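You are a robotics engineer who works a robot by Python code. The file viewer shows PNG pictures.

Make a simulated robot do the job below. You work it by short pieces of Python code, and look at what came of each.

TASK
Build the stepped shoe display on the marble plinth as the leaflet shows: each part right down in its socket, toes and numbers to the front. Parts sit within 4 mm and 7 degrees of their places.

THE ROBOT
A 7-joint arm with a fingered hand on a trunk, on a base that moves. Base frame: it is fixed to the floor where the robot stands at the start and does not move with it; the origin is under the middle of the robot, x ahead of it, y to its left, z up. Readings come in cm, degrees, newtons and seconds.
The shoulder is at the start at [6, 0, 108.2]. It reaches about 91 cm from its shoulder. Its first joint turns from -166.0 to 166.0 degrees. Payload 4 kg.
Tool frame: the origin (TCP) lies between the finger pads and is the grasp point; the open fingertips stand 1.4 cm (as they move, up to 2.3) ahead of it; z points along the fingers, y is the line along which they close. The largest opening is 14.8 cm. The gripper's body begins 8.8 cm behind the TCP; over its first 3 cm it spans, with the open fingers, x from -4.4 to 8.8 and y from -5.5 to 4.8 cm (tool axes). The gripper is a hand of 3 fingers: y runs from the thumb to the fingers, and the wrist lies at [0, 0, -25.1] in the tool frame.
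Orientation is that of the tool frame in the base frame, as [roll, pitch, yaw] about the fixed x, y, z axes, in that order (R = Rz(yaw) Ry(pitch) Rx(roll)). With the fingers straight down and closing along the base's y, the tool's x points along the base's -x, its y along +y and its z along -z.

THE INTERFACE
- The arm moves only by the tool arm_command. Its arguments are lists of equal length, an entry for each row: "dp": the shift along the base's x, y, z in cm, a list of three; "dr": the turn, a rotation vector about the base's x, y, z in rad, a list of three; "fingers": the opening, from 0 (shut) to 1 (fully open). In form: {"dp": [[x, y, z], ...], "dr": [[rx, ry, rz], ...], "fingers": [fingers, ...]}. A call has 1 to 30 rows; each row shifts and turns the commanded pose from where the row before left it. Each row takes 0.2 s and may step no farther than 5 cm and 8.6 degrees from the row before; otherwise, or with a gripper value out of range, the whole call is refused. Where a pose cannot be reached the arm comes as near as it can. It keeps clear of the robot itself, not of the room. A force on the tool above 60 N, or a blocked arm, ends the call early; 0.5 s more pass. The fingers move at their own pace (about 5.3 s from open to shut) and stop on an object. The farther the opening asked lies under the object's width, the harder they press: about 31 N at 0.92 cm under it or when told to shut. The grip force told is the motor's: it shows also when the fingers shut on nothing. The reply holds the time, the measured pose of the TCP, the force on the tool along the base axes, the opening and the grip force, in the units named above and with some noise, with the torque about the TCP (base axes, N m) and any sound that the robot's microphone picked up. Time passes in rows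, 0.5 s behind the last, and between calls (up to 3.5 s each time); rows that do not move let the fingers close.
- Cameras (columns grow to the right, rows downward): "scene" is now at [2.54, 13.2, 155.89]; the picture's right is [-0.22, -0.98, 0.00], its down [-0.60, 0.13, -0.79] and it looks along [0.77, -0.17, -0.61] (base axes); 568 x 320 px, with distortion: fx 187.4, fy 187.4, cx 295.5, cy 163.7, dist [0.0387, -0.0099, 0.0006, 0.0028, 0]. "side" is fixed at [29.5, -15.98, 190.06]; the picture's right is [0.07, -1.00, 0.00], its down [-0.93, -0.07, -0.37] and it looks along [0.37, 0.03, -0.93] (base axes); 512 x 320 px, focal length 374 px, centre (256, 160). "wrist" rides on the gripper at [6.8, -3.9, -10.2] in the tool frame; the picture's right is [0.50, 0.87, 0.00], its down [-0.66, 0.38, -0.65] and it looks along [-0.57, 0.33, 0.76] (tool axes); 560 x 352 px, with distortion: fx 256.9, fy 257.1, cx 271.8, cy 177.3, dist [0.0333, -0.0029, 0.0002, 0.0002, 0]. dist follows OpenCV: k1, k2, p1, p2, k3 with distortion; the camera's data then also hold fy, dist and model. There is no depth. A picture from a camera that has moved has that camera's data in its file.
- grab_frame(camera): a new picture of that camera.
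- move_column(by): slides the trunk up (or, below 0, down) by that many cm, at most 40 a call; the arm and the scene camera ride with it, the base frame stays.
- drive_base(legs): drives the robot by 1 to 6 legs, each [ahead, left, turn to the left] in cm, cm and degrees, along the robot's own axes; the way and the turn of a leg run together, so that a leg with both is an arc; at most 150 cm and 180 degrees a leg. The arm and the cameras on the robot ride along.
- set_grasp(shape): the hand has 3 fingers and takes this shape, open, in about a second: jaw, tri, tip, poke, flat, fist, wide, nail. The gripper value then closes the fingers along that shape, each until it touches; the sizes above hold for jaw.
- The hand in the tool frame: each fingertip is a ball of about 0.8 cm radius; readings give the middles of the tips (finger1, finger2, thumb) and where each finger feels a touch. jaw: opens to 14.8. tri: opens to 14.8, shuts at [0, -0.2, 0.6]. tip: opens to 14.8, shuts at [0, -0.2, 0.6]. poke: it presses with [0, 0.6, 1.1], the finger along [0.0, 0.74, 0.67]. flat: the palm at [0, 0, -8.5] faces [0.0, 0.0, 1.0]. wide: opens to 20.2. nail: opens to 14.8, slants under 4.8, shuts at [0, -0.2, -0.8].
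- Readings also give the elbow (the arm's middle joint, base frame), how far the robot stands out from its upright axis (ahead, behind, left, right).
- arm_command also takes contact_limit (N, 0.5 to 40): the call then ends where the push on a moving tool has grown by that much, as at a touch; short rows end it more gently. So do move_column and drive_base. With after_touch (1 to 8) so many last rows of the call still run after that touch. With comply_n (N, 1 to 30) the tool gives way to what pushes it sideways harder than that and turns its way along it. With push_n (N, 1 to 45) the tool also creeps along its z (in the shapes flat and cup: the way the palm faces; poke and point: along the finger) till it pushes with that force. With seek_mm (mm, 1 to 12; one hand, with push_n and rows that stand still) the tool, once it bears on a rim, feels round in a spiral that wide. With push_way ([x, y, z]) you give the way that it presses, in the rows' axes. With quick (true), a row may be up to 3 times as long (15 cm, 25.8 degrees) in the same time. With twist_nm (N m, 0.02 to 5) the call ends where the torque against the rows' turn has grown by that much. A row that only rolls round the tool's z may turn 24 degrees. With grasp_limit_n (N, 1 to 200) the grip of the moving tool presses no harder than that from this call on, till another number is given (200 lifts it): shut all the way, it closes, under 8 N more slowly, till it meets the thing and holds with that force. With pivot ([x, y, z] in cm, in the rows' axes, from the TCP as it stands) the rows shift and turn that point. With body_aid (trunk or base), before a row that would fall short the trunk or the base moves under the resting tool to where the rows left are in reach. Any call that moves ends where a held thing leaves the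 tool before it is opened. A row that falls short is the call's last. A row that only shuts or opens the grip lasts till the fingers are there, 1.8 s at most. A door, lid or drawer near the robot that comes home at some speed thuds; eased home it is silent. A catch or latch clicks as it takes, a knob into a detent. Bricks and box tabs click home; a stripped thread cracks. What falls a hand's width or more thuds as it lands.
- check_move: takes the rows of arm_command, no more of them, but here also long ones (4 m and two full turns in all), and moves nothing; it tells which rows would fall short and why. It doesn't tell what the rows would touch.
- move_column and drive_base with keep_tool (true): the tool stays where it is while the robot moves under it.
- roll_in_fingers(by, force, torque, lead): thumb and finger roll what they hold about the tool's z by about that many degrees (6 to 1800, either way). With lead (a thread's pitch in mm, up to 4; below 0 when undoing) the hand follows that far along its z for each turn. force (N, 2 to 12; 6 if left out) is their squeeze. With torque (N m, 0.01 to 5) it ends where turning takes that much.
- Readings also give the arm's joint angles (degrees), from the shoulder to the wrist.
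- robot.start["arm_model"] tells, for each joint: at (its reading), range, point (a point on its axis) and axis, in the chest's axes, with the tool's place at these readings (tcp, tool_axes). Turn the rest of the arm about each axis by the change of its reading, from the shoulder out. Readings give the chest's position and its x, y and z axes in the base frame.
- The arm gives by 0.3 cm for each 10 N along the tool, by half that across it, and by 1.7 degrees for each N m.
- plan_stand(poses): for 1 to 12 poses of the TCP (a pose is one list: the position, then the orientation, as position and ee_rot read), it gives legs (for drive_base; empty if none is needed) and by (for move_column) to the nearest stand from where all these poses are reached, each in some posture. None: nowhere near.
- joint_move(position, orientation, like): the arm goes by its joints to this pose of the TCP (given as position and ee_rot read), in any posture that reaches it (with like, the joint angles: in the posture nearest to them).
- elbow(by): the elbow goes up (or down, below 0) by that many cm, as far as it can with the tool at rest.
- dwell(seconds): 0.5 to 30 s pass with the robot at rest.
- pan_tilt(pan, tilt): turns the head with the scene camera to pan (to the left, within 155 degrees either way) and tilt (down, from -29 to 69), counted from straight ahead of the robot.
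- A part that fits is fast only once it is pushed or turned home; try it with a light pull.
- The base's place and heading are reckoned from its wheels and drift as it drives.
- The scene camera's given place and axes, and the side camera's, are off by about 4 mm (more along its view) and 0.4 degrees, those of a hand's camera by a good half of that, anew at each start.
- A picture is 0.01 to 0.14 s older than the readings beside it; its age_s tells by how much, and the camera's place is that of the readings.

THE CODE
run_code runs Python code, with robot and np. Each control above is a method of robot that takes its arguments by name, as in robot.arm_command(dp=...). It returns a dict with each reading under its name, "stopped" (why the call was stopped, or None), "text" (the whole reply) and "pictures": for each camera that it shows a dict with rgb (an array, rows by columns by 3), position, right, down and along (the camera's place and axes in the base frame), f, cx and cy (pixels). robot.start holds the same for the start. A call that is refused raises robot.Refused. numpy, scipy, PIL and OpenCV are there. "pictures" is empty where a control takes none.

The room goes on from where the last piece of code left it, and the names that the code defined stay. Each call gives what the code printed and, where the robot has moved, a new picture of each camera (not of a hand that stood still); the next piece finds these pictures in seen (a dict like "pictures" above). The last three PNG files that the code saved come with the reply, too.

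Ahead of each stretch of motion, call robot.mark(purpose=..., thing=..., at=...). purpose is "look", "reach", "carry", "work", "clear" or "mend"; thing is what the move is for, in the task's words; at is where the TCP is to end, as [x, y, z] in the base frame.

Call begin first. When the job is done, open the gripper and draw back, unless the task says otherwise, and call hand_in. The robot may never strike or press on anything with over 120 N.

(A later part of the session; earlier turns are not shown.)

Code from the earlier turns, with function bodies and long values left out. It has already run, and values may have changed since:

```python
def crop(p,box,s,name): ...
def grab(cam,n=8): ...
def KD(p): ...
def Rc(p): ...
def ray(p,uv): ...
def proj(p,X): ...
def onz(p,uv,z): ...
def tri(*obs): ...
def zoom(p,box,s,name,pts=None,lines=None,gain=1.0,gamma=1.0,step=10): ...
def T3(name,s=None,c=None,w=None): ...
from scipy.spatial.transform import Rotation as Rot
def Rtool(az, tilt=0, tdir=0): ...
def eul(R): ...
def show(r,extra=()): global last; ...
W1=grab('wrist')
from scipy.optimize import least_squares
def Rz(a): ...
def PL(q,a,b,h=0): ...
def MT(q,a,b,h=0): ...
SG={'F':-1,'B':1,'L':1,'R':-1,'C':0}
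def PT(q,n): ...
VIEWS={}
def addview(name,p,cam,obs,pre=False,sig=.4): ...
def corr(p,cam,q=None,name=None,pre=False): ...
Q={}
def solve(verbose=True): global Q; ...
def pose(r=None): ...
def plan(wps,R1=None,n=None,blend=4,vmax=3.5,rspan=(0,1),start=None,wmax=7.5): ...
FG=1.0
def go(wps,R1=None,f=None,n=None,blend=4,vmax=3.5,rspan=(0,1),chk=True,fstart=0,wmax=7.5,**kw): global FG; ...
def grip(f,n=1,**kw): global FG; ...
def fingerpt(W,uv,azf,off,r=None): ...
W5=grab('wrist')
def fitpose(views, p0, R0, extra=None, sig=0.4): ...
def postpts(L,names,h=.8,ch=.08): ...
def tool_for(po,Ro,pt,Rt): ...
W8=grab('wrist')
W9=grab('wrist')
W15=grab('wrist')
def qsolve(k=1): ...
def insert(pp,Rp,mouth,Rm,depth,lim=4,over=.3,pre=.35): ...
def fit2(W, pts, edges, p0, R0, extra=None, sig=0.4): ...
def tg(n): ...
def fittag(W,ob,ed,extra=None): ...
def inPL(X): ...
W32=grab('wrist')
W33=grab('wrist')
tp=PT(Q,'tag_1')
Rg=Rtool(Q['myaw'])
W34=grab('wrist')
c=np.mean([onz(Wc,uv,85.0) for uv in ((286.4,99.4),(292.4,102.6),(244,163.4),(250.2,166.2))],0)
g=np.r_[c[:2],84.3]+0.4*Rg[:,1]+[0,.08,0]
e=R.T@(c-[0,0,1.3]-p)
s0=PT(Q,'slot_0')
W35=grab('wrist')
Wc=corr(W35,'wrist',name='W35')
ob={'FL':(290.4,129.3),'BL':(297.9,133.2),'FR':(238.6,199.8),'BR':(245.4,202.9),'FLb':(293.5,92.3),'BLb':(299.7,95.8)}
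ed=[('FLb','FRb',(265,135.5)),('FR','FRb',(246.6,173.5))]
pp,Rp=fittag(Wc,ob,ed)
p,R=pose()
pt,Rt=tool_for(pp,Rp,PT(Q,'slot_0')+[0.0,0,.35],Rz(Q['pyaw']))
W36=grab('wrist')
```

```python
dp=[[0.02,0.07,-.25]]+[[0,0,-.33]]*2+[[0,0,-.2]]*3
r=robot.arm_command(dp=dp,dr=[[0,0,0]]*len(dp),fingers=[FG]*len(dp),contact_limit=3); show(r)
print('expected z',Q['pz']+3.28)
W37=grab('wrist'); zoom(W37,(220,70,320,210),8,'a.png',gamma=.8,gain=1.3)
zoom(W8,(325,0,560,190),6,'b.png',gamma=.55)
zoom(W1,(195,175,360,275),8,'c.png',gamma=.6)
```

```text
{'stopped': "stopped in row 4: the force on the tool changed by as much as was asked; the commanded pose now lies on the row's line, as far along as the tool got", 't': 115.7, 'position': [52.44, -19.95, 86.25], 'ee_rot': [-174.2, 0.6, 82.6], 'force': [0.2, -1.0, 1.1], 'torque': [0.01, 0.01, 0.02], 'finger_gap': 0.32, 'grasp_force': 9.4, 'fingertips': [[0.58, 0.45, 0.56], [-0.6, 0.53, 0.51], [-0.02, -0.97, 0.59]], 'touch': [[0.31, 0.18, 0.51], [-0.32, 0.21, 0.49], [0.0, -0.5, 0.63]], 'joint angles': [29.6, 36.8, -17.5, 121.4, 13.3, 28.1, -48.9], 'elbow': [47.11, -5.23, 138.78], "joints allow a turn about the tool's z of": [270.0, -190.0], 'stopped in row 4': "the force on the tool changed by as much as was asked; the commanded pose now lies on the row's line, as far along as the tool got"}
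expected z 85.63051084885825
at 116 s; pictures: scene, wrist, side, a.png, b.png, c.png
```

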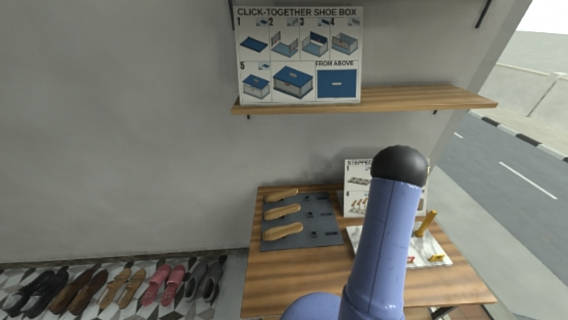

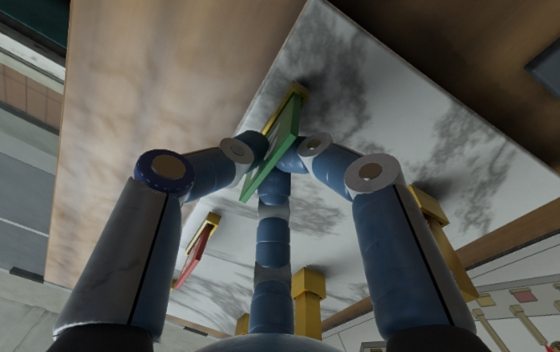

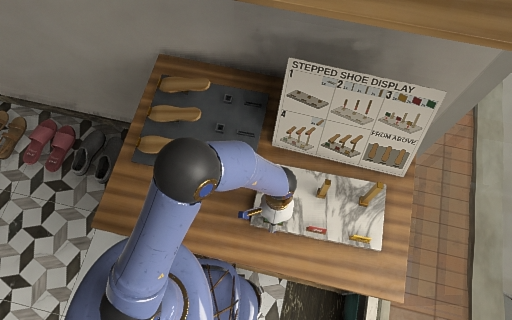

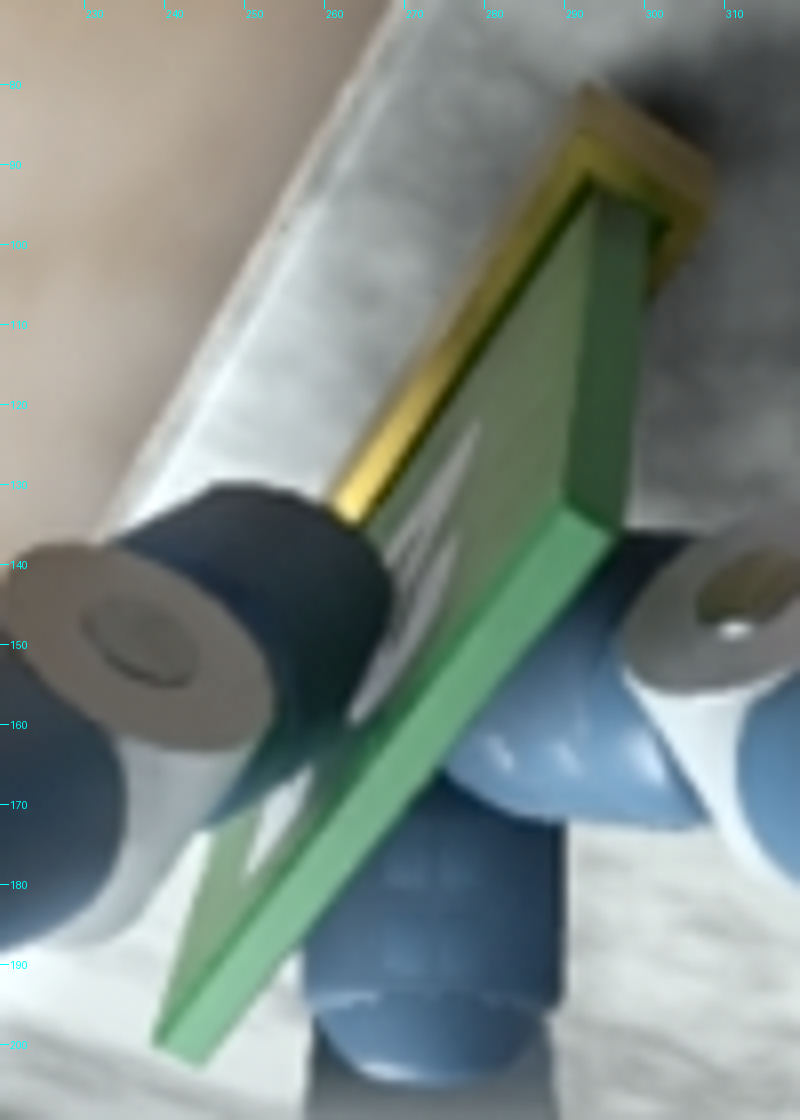

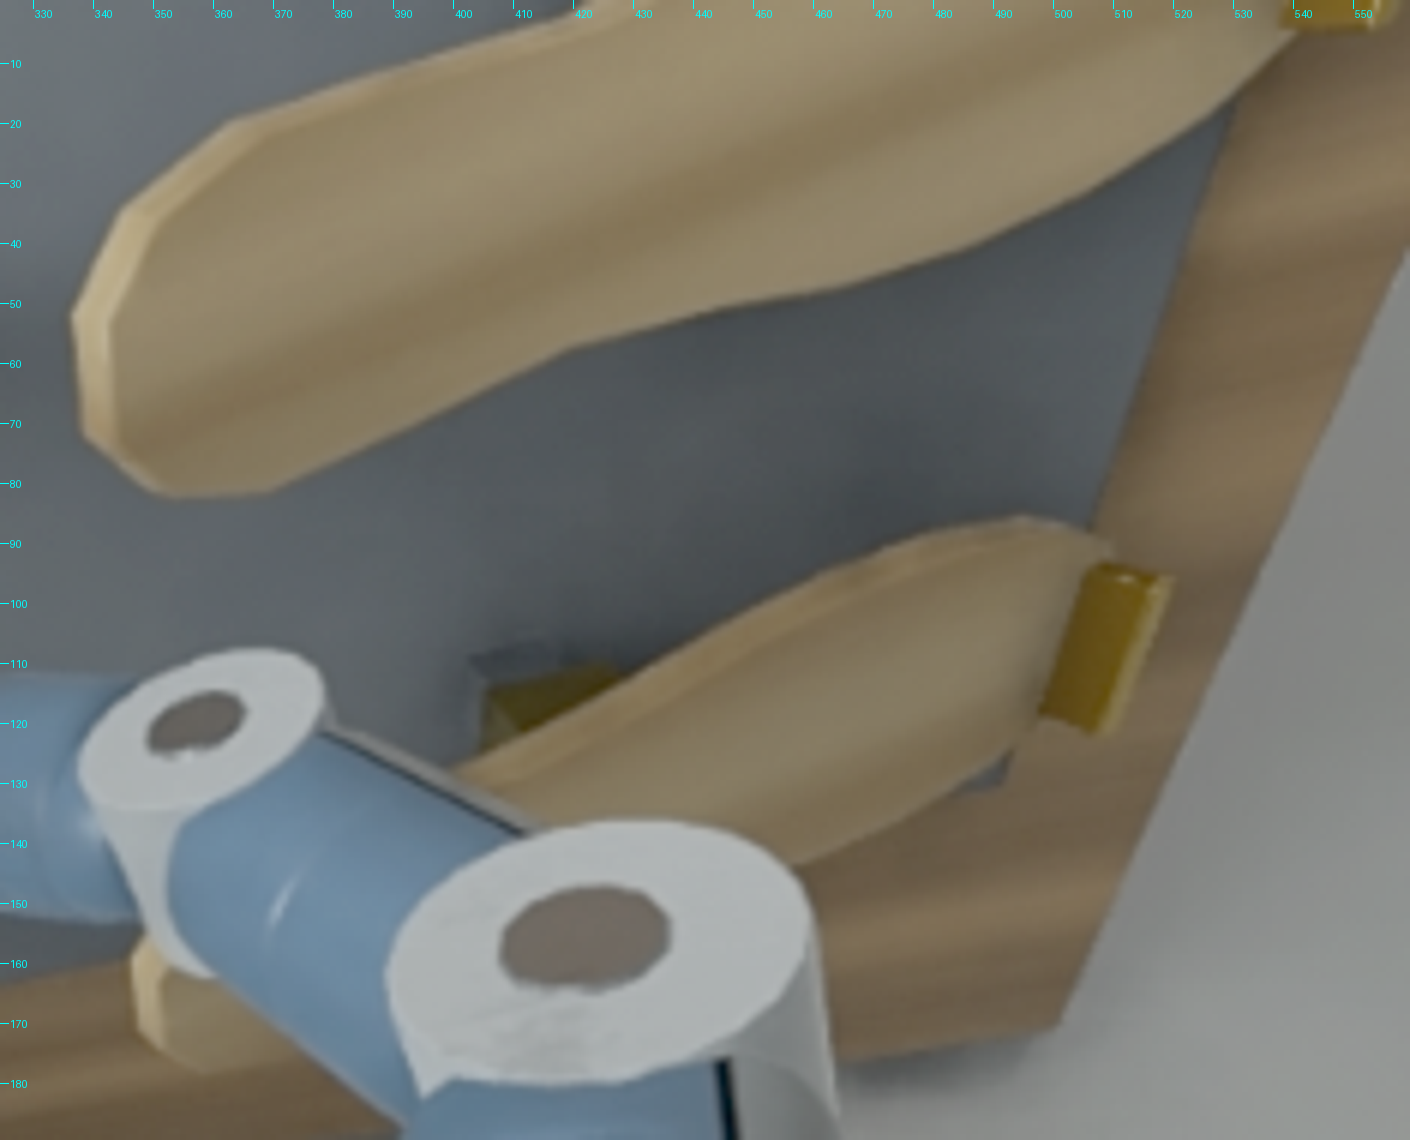

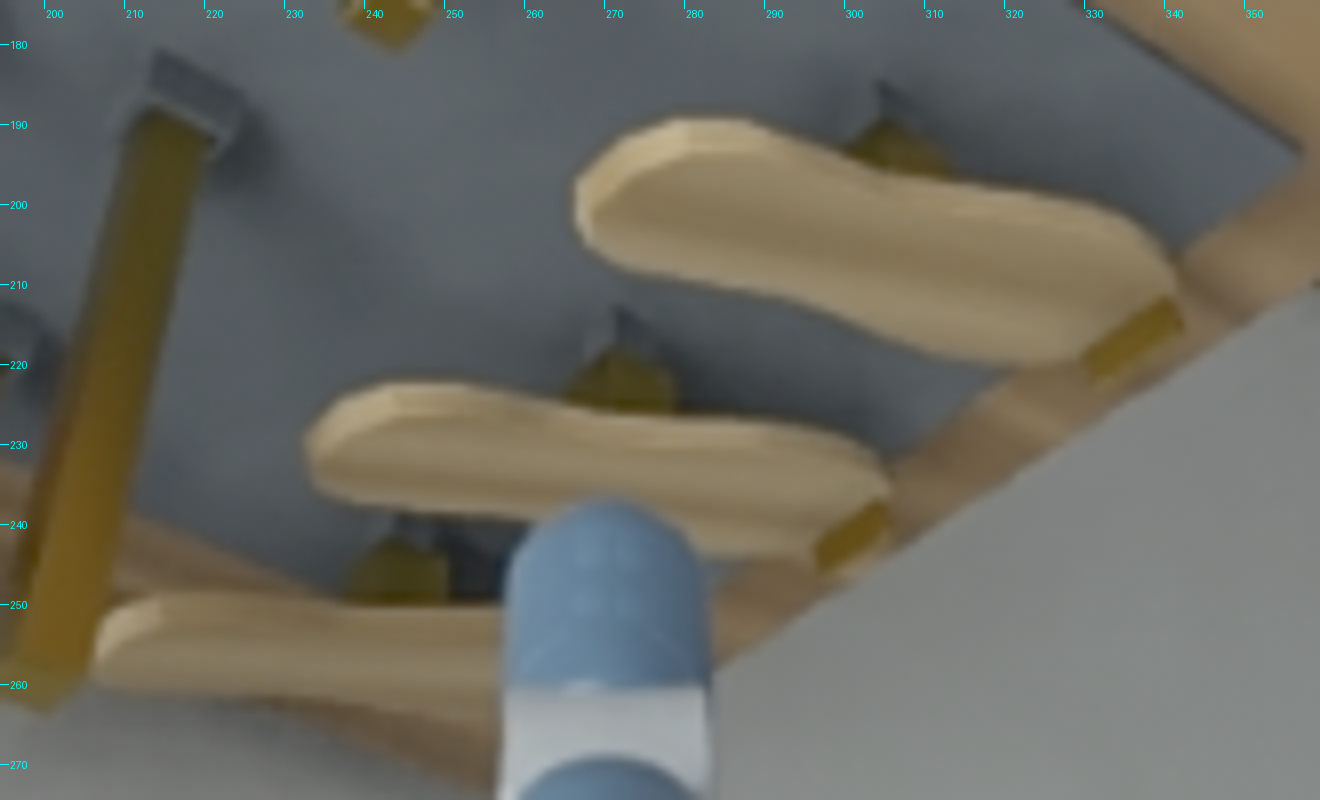

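```python
zoom(W37,(255,70,315,145),16,'a.png',gamma=.7,gain=1.4)
zoom(W32,(248,70,308,145),16,'b.png',gamma=.7,gain=1.2)
zoom(W37,(230,165,270,210),14,'c.png',gamma=.8,gain=1.3)
```

```text
at 116 s; pictures: a.png, b.png, c.png
```

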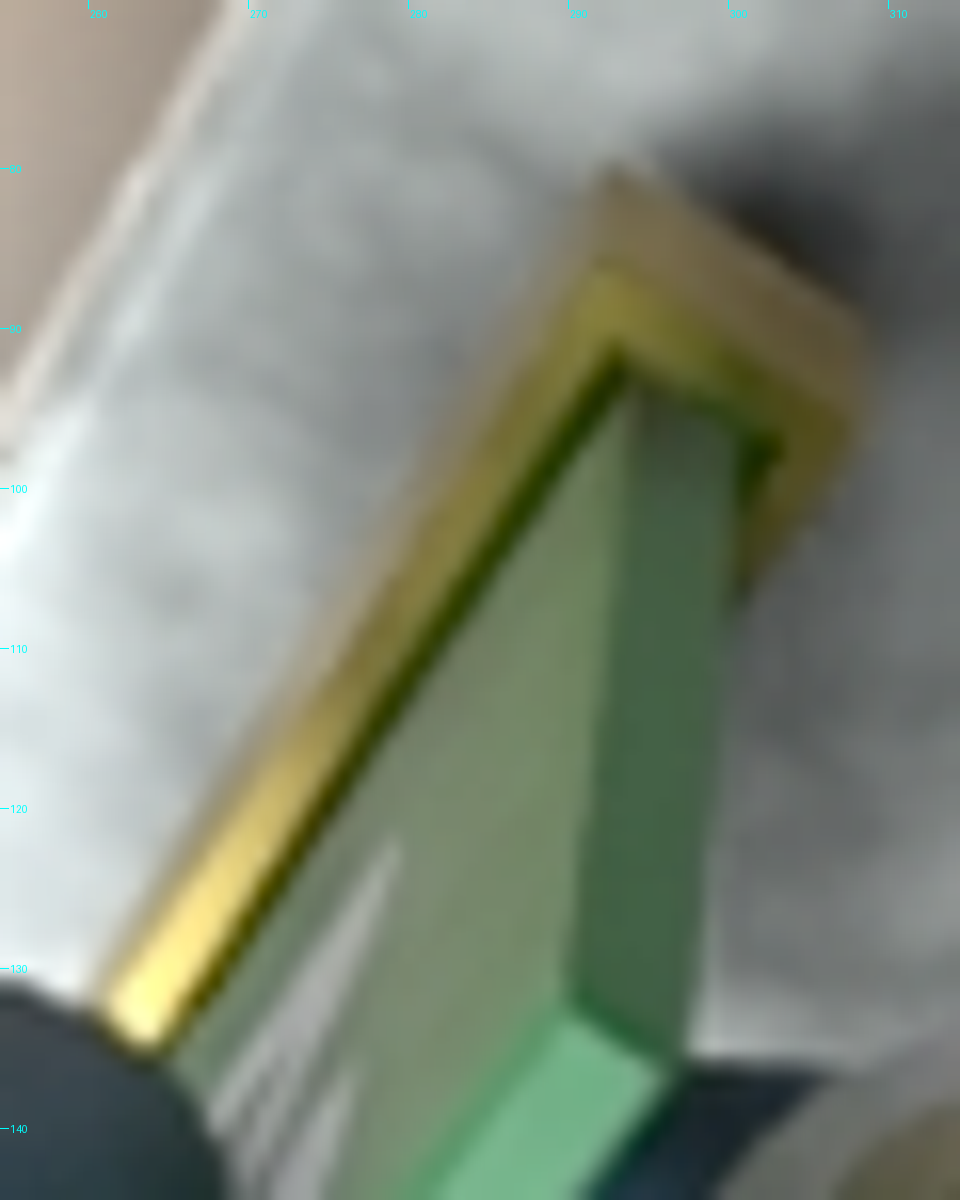

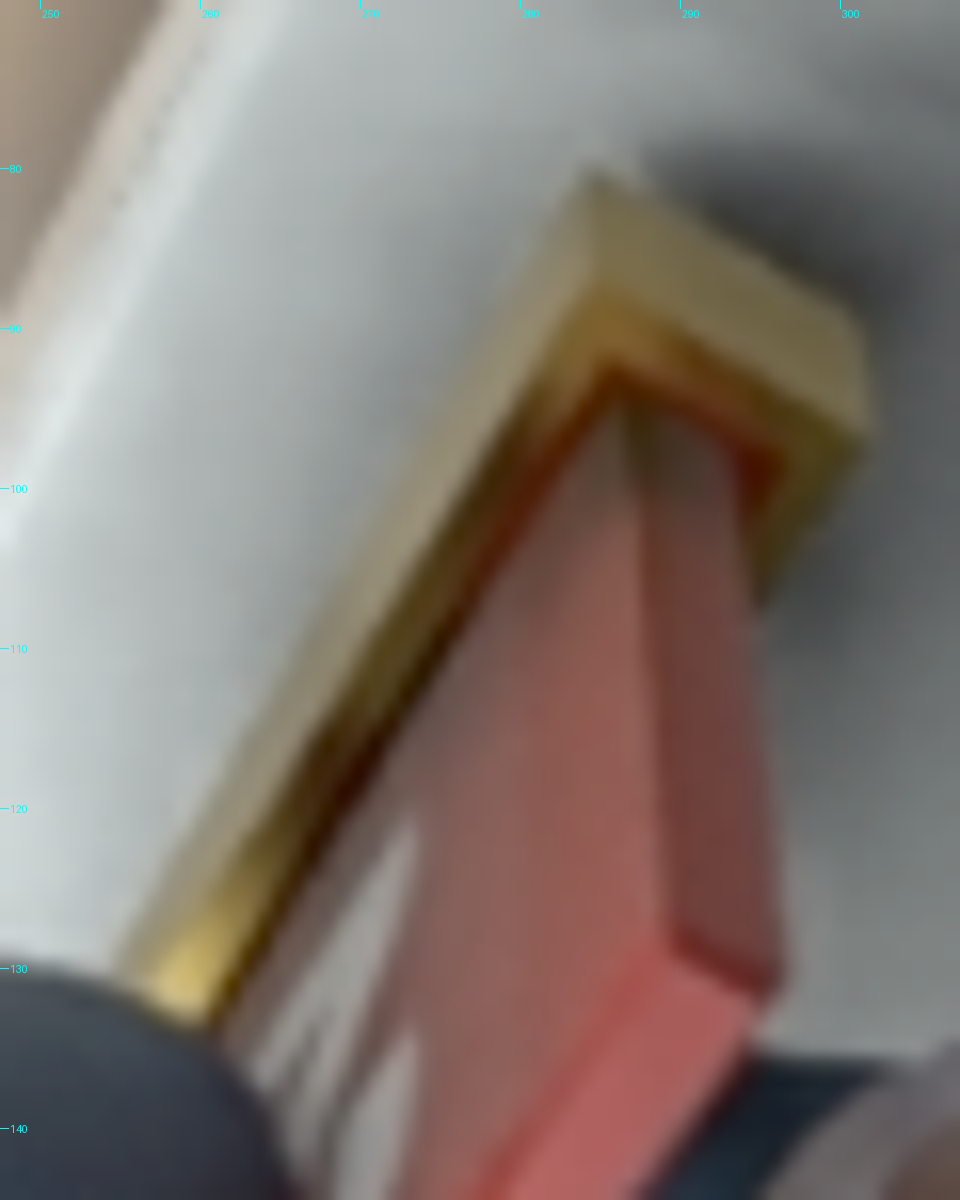

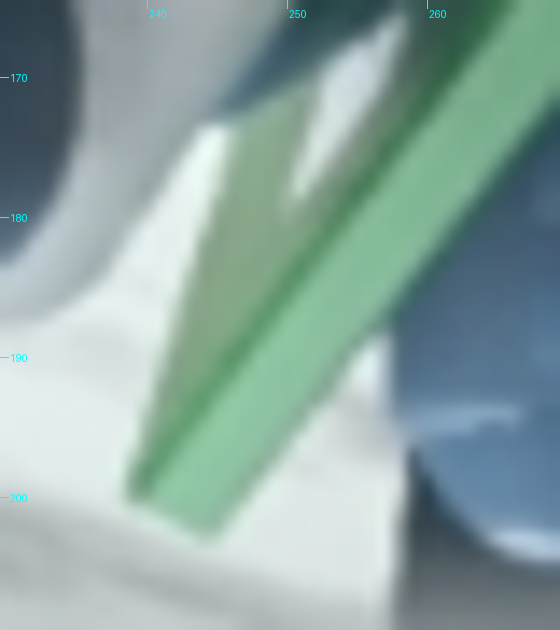

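```python
dp=[[-0.02,-0.15,0.0],[0,0,-.25],[0,0,-.25]]+[[0,0,-.17]]*3
dr=[[-0.015,0.002,0],[-0.008,0.001,0]]+[[0,0,0]]*4
r=robot.arm_command(dp=dp,dr=dr,fingers=[FG]*len(dp),contact_limit=3.5); show(r)
W38=grab('wrist'); zoom(W38,(220,70,320,210),9,'a.png',gamma=.8,gain=1.3)
```

```text
{'stopped': "stopped in row 6: the force on the tool changed by as much as was asked; the commanded pose now lies on the row's line, as far along as the tool got", 't': 117.4, 'position': [52.42, -19.93, 85.62], 'ee_rot': [-174.4, 2.0, 82.6], 'force': [0.2, 0.4, 2.9], 'torque': [0.03, 0.0, 0.02], 'finger_gap': 0.31, 'grasp_force': 9.6, 'fingertips': [[0.58, 0.45, 0.56], [-0.6, 0.53, 0.51], [-0.02, -0.97, 0.59]], 'touch': [None, [-0.28, 0.17, 0.6], [0.02, -0.34, 0.59]], 'joint angles': [28.9, 37.5, -17.6, 122.2, 13.3, 25.6, -48.3], 'elbow': [47.57, -5.12, 138.88], "joints allow a turn about the tool's z of": [270.0, -190.0], 'stopped in row 6': "the force on the tool changed by as much as was asked; the commanded pose now lies on the row's line, as far along as the tool got"}
at 117 s; pictures: scene, wrist, side, a.png
```

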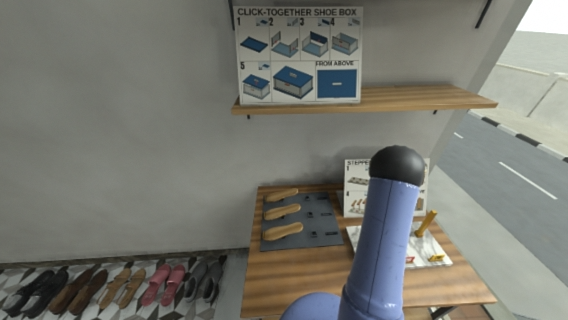

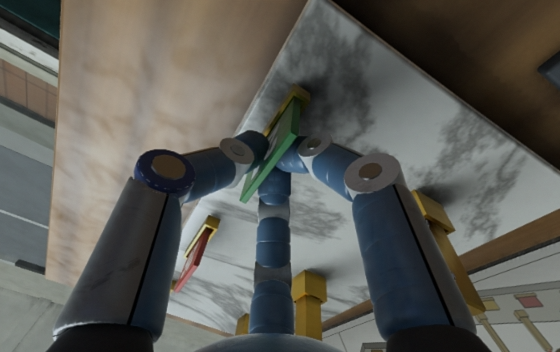

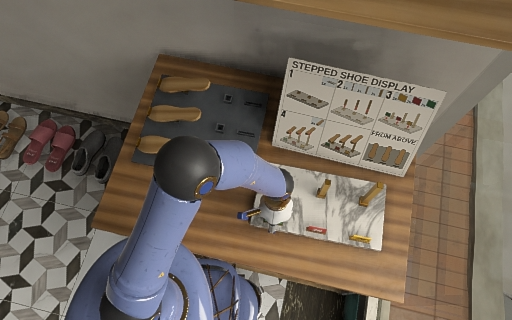

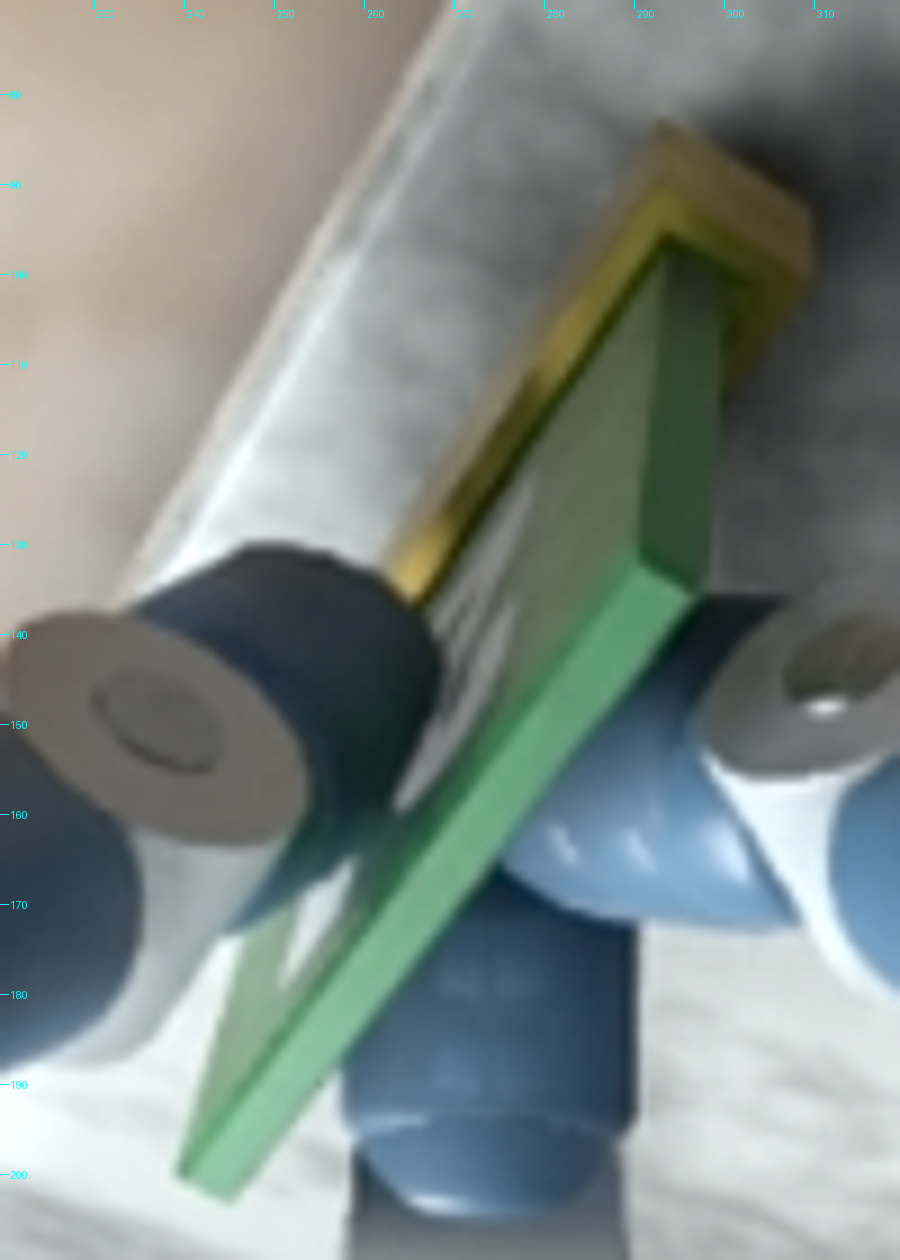

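```python
zoom(W9,(350,0,560,230),6,'a.png',gamma=.55)
zoom(W15,(340,0,560,120),6,'b.png',gamma=.5)
zoom(W5,(460,230,560,320),10,'c.png',gamma=.5)
```

```text
at 117 s; pictures: a.png, b.png, c.png
```

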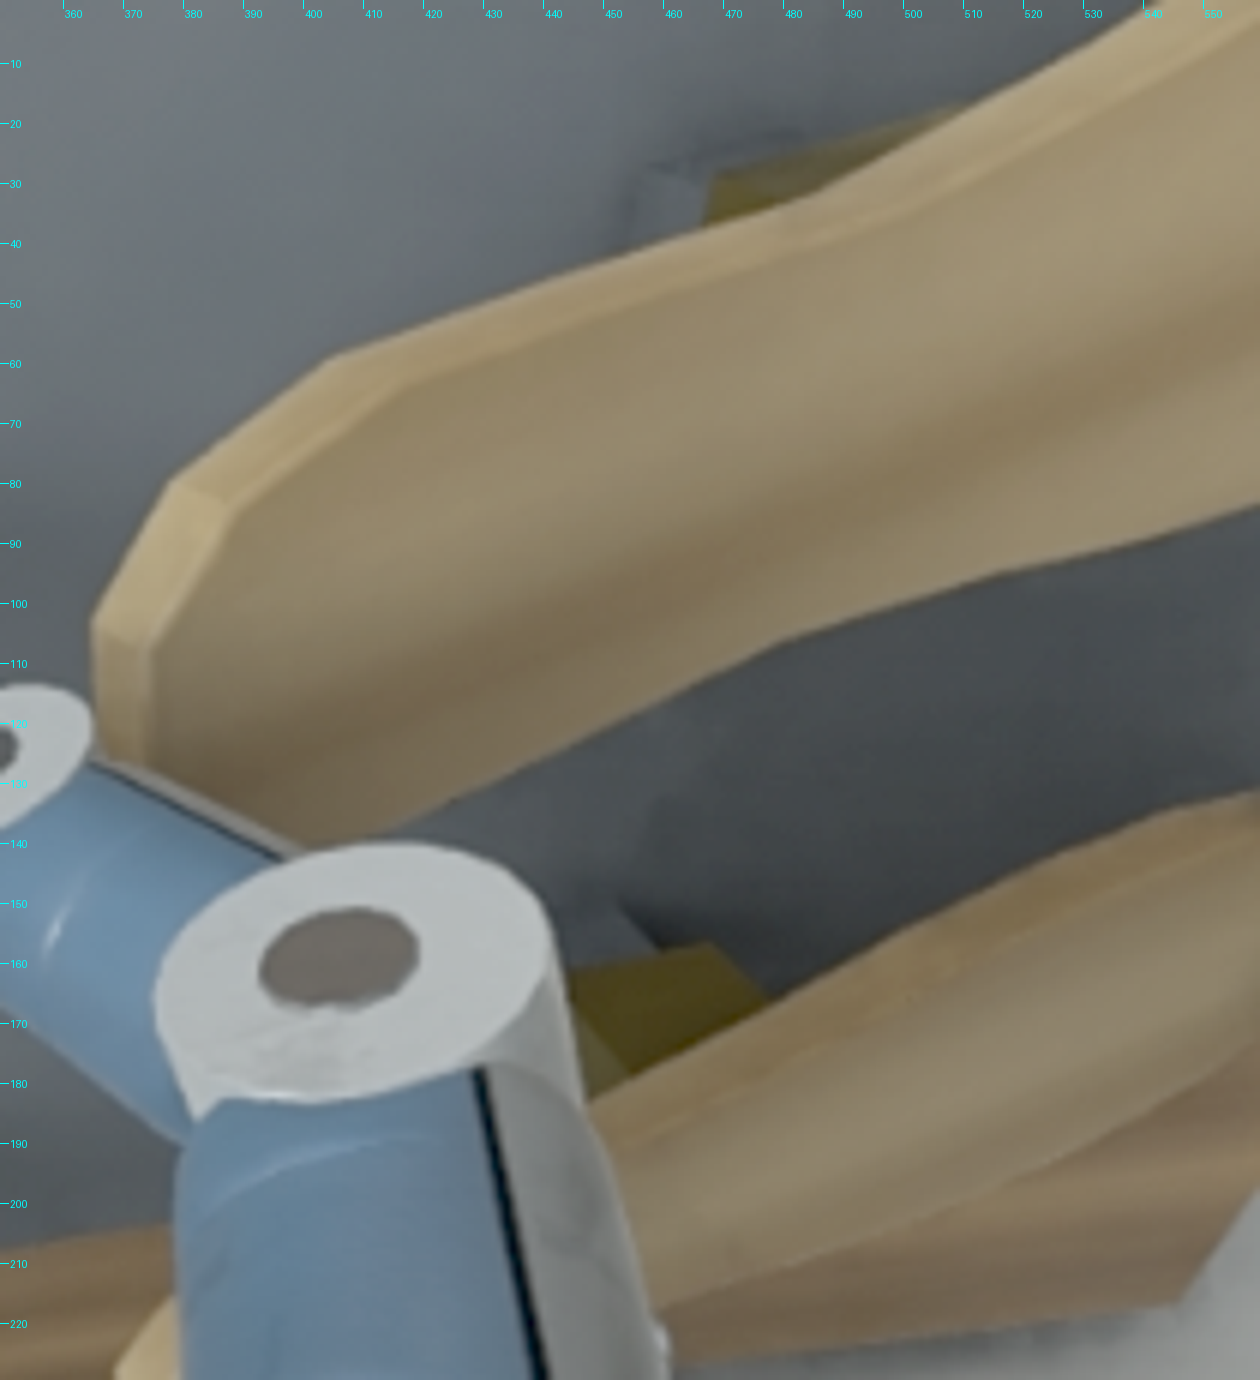

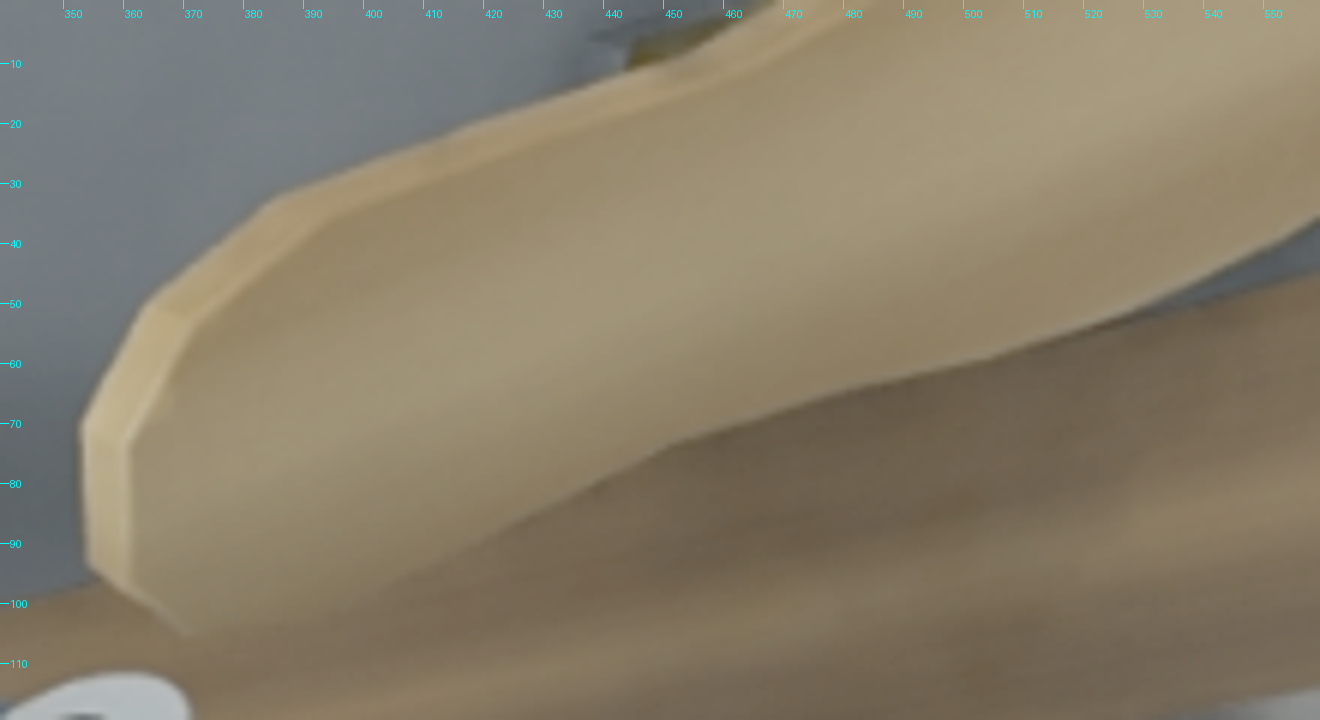

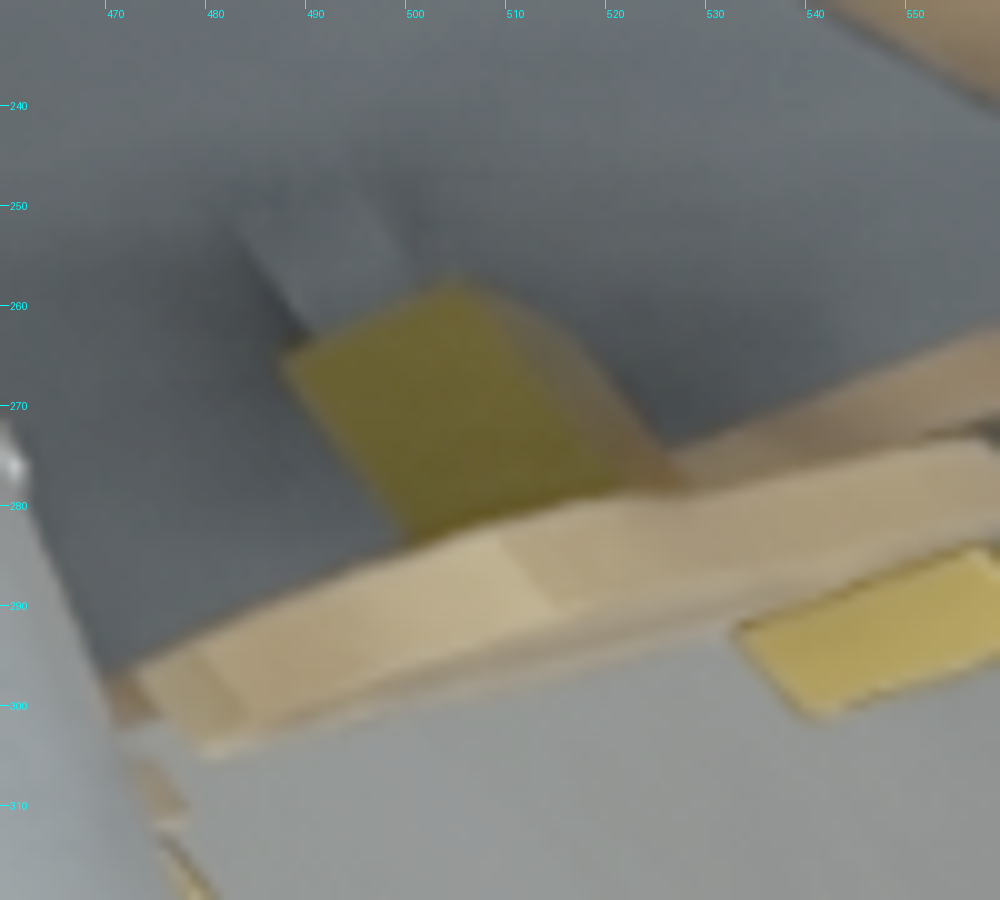

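```python
SP={'pegb':(7.5,3),'pega':(0,.3),'mh':(2,1),'sv':(1.22,.2),'pg':(.75,.1),'ph':(3.4,1),'al':(14,5),'t':(.8,.3),'s0':(-8,2),'w0':(1,1),'s1':(-7.3,2),'w1':(1.9,1),'s2':(-6,2),'w2':(2.5,1),'s3':(-1,2),'w3':(2.2,1),'ts':(9.5,2),'tw':(1.6,1),'tn':(1.2,1)}
for i in range(3):
    for k in ('a','b'): SP['o%s%d'%(k,i)]=(0,.05)
    for k in 'xyz': SP['r%s%d'%(k,i)]=(0,.6)
def plate(s,w,ss,n=0):
    a=np.radians(s['al']); return np.array([w,ss*np.cos(a)+n*np.sin(a),s['ph']-ss*np.sin(a)+n*np.cos(a)])
def SM(s,n):
    if n[0]=='h': return plate(s,SG[n[2]]*s['w'+n[1]],s['s'+n[1]],-s['t'] if n.endswith('b') else 0)
    if n[0]=='v': return np.array([SG[n[1]]*s['sv'],SG[n[2]]*s['sv'],0])
    if n[0]=='t': return plate(s,SG[n[1]]*s['tw'],s['ts'],0 if n.endswith('b') else s['tn'])
def solepose(s,i):
    o=MT(Q,Q['r0']+(i-1)*Q['row']+s['pega']+s['oa%d'%i],s['pegb']+s['ob%d'%i],s['mh'])
    return o,Rz(Q['myaw'])@Rot.from_rotvec(np.radians([s['r%s%d'%(k,i)] for k in 'xyz'])).as_matrix()
def SW(s,i,n):
    if n[0]=='g': return MT(Q,Q['r0']+(i-1)*Q['row']+s['pega']+SG[n[1]]*s['pg'],s['pegb']+SG[n[2]]*s['pg'],0)
    o,R=solepose(s,i); return o+R@SM(s,n)
SO=[('W8',1,{'h0F':(342.6,53.5),'h0B':(344,73.5),'h1F':(350.8,36.2),'h1B':(353,82.2),'h2F':(369.5,21.8),'h2B':(369,81.2),'h3B':(419.5,57.3),'h0Fb':(336.2,52.3),'h1Fb':(344.3,34.8),'h2Fb':(362.5,19.6),'h0Bb':(338.2,72.2)}),
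('W8',2,{'tFb':(505.5,93),'tBb':(497.7,118.5),'vFR':(405,113.3),'vFL':(425,110),'gFR':(402.8,108.8)}),
('W9',1,{'h0F':(374.7,107.5),'h1F':(389,84.7),'h2F':(416,63.7),'h3B':(480,106),'h0Fb':(364.5,103),'h1Fb':(377.7,80),'h2Fb':(404,59.2),'h3Fb':(484,32),'vFR':(468.3,28.5),'gFR':(457,26.5)}),
('W9',2,{'vFL':(468,156.5),'gFL':(452,149)}),
('W15',2,{'h0F':(361,72.5),'h0B':(361.3,96.5),'h1F':(372,53),'h2F':(394.5,35.5),'h1B':(371.5,105.3),'h3B':(451,73.7),'h0Fb':(352.7,70),'h0Bb':(353.8,93.2),'h1Fb':(363.4,50.2),'h2Fb':(385.3,32.6)}),
('W5',0,{'vBR':(487.2,265),'vFR':(504.6,256.8),'vFL':(516.5,262.8),'gBR':(482,250.5),'tBb':(532.3,292.5),'tB':(540.5,301.7)}),
('W3',1,{'vFR':(337.8,272.8),'vBR':(323,283.5),'vFL':(355.5,279.5),'gFR':(334.3,257.7)}),
('W3',0,{'tBb':(491.7,269.8),'tFb':(528.5,253),'tB':(503,283.5),'tF':(542.5,266.7)}),
('W2',1,{'vFR':(330.5,225.3),'vBR':(317.8,235.3),'vFL':(345,231.7),'gFR':(328,215)}),
('W1',0,{'vFR':(305.5,189),'gFR':(304.3,184.2)}),('W1',1,{'vFR':(271.6,217.7),'gFR':(271.4,212.5)}),('W1',2,{'vFR':(244,241.3)})]
def solvesole():
    global SQ
    CW={v:corr(VIEWS[v]['p'],'wrist',name=v) if v in VIEWS else corr(globals()[v],'wrist') for v,_,_ in SO}
    names=list(SP); x0=np.array([SP[n][0] for n in names],float); sg=np.array([SP[n][1] for n in names])
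    def res(x,pr=False):
        s=dict(zip(names,x)); out=[(x-x0)/sg]
        for v,i,ob in SO:
            e=proj(CW[v],[SW(s,i,n) for n in ob])-np.array(list(ob.values())); out.append(e.ravel()/.6)
            if pr: print(v,i,'rms %.2f'%np.sqrt((e**2).mean()),{k:np.round(ee,1).tolist() for k,ee in zip(ob,e) if abs(ee).max()>1.5})
        return np.concatenate(out)
    s=least_squares(res,x0,loss='soft_l1',f_scale=1.5); res(s.x,True); SQ=dict(zip(names,s.x))
    print({k:round(float(v),2) for k,v in SQ.items()})
solvesole()
for i in range(3): print(solepose(SQ,i)[0])
def onplate(W,uv,o,R):
    c,d=ray(W,uv); c=R.T@(c-o); d=R.T@d; p0=plate(SQ,0,0); n=plate(SQ,0,0,1)-p0; e=plate(SQ,0,1)-p0
    X=c+d*((p0-c)@n)/(d@n); return np.array([(X-p0)@e,X[0]])
Wc=corr(W8,'wrist',name='W8')
print([onplate(Wc,uv,*solepose(SQ,1)) for uv in ((369,81.2),(395,69.5),(419.5,57.3),(443,51),(465,47.3),(486,40.7),(507,30.5),(526,18),(541,4.5))])
```

```text
W8 1 rms 0.45 {}
W8 2 rms 0.61 {}
W9 1 rms 0.37 {}
W9 2 rms 0.43 {}
W15 2 rms 0.37 {}
W5 0 rms 0.64 {}
W3 1 rms 0.21 {}
W3 0 rms 0.24 {}
W2 1 rms 0.46 {}
W1 0 rms 0.29 {}
W1 1 rms 0.36 {}
W1 2 rms 0.60 {}
{'pegb': 8.66, 'pega': -0.01, 'mh': 1.98, 'sv': 1.12, 'pg': 0.76, 'ph': 3.62, 'al': 18.28, 't': 0.88, 's0': -9.18, 'w0': 0.8, 's1': -8.41, 'w1': 1.75, 's2': -6.91, 'w2': 2.24, 's3': -2.21, 'w3': 1.96, 'ts': 8.76, 'tw': 1.46, 'tn': 1.13, 'oa0': 0.01, 'ob0': 0.02, 'rx0': 0.21, 'ry0': -0.45, 'rz0': 0.18, 'oa1': -0.02, 'ob1': -0.03, 'rx1': 0.14, 'ry1': 0.1, 'rz1': 0.15, 'oa2': 0.0, 'ob2': -0.03, 'rx2': -0.14, 'ry2': -0.25, 'rz2': 0.06}
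[72.7  14.78 82.81]
[83.53 13.24 82.81]
[94.4  11.74 82.81]
[array([-6.95,  2.23]), array([-4.51,  2.13]), array([-2.22,  1.94]), array([0.04, 2.23]), array([2.26, 2.7 ]), array([4.35, 2.88]), array([6.35, 2.74]), array([8.02, 2.32]), array([9.16, 1.68])]
at 117 s; pictures: none, as the robot has not moved
```

```python
p,R=pose()
robot.mark(purpose='clear',thing='green number tag 24',at=[p[0],p[1],93])
grip(3.6/14.8)
W39=grab('wrist'); r39=last; zoom(W39,(220,70,320,210),7,'b.png',gamma=.8,gain=1.3)
def Rx(a): return Rot.from_euler('x',a,degrees=True).as_matrix()
def solegrasp(o,Rs,off=.9,sc=.3,n=.03):
    return o+Rs@plate(SQ,off,sc,n),Rs@Rx(-SQ['al'])@Rtool(-120)
g,Rg=solegrasp(*solepose(SQ,0)); print(g,eul(Rg))
robot.mark(purpose='reach',thing='first shoe sole',at=g.tolist())
h=g-3.5*Rg[:,2]
go([[p[0],p[1],96],h-5*Rg[:,2]-[0,2,0],h],Rg,f=12/14.8,n=28,blend=[5,4],vmax=4,rspan=(.1,.95),fstart=6,wmax=8.5)
W40=grab('wrist');S40=grab('side');C40=grab('scene'); r40=last
OUT=[(-9.18,.8),(-8.41,1.75),(-6.92,2.24),(-4.5,2.13),(-2.21,1.95),(0,2.23),(2.26,2.7),(4.35,2.88),(6.35,2.74),(8.02,2.32),(9.16,1.68)]
def solelines(W,o,Rs):
    L=[]
    for n in (0,-SQ['t']):
        pts=[plate(SQ,w,s,n) for s,w in OUT]+[plate(SQ,-w,s,n) for s,w in OUT[::-1]]; pts.append(pts[0]); L.append(pts)
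    L.append([SM(SQ,k) for k in ('vFL','vFR','vBR','vBL','vFL')]); L.append([SM(SQ,k) for k in ('tFb','tF','tB','tBb','tFb')])
    return [proj(W,o+np.array(l)@Rs.T) for l in L]
Wc=corr(W40,'wrist')
zoom(W40,(100,50,450,200),4,'a.png',gamma=.6,lines=solelines(Wc,*solepose(SQ,0)))
```

```text
{'stopped': None, 't': 118.3, 'position': [52.31, -19.91, 85.51], 'ee_rot': [-174.4, 2.0, 82.6], 'force': [-0.1, -1.0, 0.8], 'mean force': [0.1, 0.13, 0.63], 'torque': [-0.02, 0.0, -0.04], 'finger_gap': 3.65, 'grasp_force': 0.1, 'fingertips': [[2.17, 1.25, 0.65], [-2.23, 1.32, 0.59], [0.01, -2.61, 0.62]], 'joint angles': [29.1, 37.6, -17.6, 122.1, 13.3, 25.6, -48.4], 'elbow': [47.51, -4.98, 138.66], "joints allow a turn about the tool's z of": [270.0, -190.0]}
[73.61 14.94 86.37] [np.float64(164.43667122984755), np.float64(-9.319822703925897), np.float64(-36.47155321832174)]
{'stopped': None, 't': 124.2, 'position': [73.69, 15.94, 89.91], 'ee_rot': [164.7, -9.3, -36.6], 'force': [-0.3, 0.0, 0.0], 'torque': [0.01, 0.02, 0.02], 'finger_gap': 11.92, 'grasp_force': 0.0, 'fingertips': [[5.91, 3.34, 0.66], [-5.95, 3.38, 0.6], [0.01, -6.81, 0.52]], 'joint angles': [-53.2, 56.0, -49.6, 95.9, 29.1, 52.4, 124.3], 'elbow': [47.48, 28.94, 130.86], "joints allow a turn about the tool's z of": [70.0, -360.0]}
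at 124 s; pictures: scene, wrist, side, b.png, a.png
```

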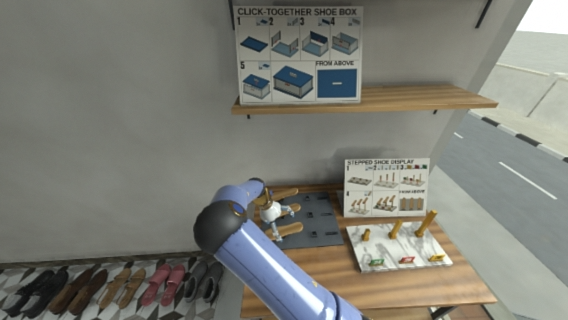

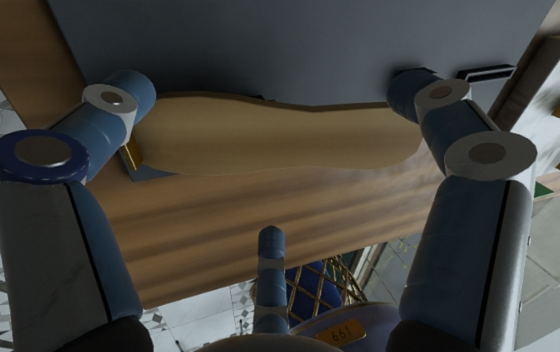

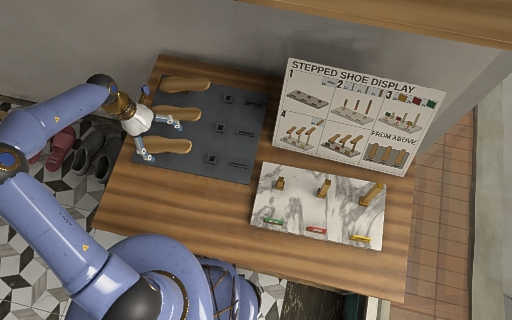

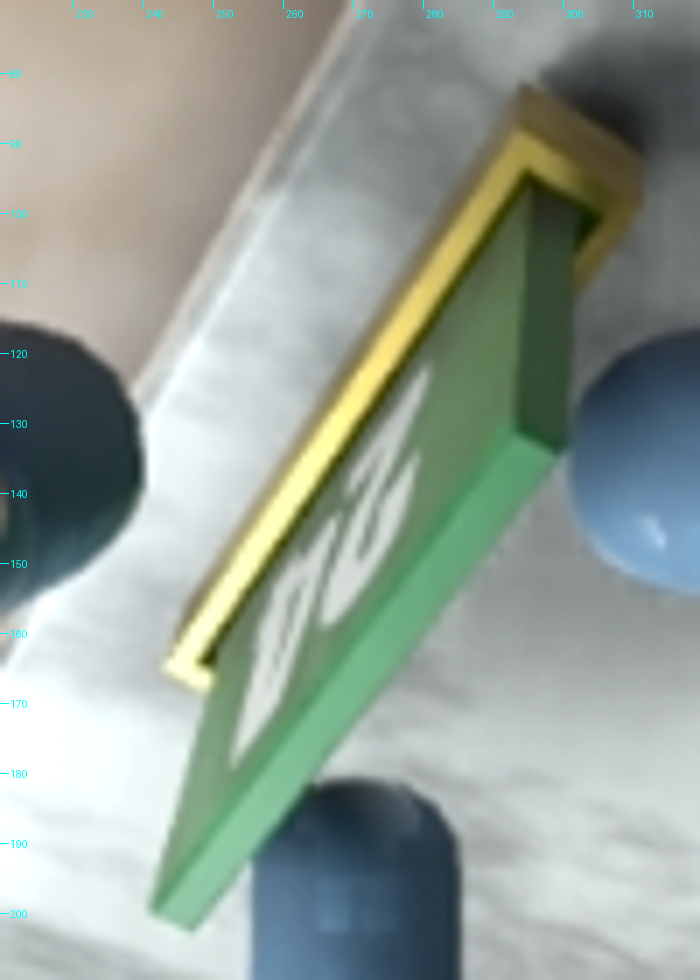

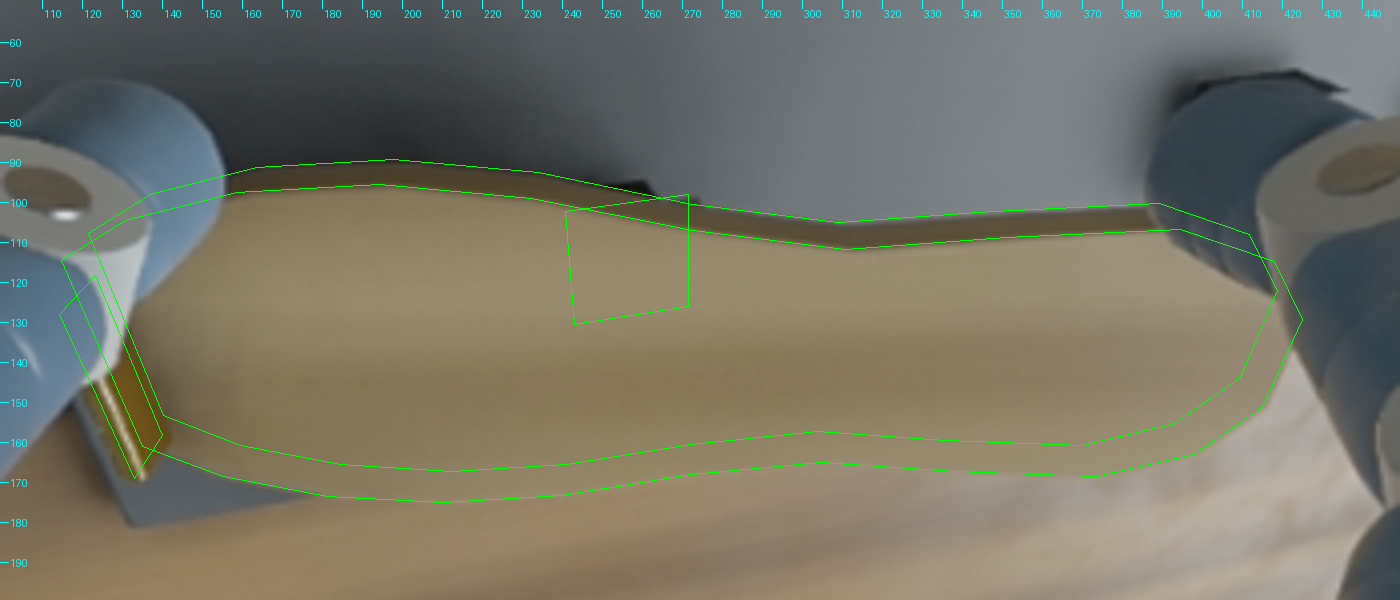

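```python
go([g],Rg,n=5)
W41=grab('wrist'); r41=last
p,R=pose(); o,Rs=solepose(SQ,0)
def toplate(X,o,Rs):
    X=Rs.T@(np.array(X)-o)-plate(SQ,0,0); return Rx(-SQ['al']).T@X
print([toplate(p+R@np.array(f),o,Rs) for f in last['fingertips']])
Wc=corr(W41,'wrist')
zoom(W41,(100,70,450,220),4,'a.png',gamma=.5,lines=solelines(Wc,o,Rs))
zoom(W41,(140,80,410,215),5.5,'b.png',gamma=.5)
```

```text
{'stopped': None, 't': 125.7, 'position': [73.67, 14.87, 86.07], 'ee_rot': [164.7, -9.3, -36.6], 'force': [-0.7, 0.8, -0.3], 'torque': [-0.05, -0.01, -0.04], 'finger_gap': 11.92, 'grasp_force': 0.0, 'fingertips': [[5.91, 3.34, 0.66], [-5.95, 3.38, 0.6], [0.01, -6.81, 0.52]], 'joint angles': [-50.8, 59.3, -46.9, 96.4, 31.2, 48.1, 123.0], 'elbow': [48.94, 29.03, 128.69], "joints allow a turn about the tool's z of": [70.0, -360.0]}
[array([ 4.41, -5.52, -0.95]), array([-5.87,  0.4 , -0.88]), array([ 4.4 ,  6.22, -0.76])]
at 126 s; pictures: scene, wrist, side, a.png, b.png
```

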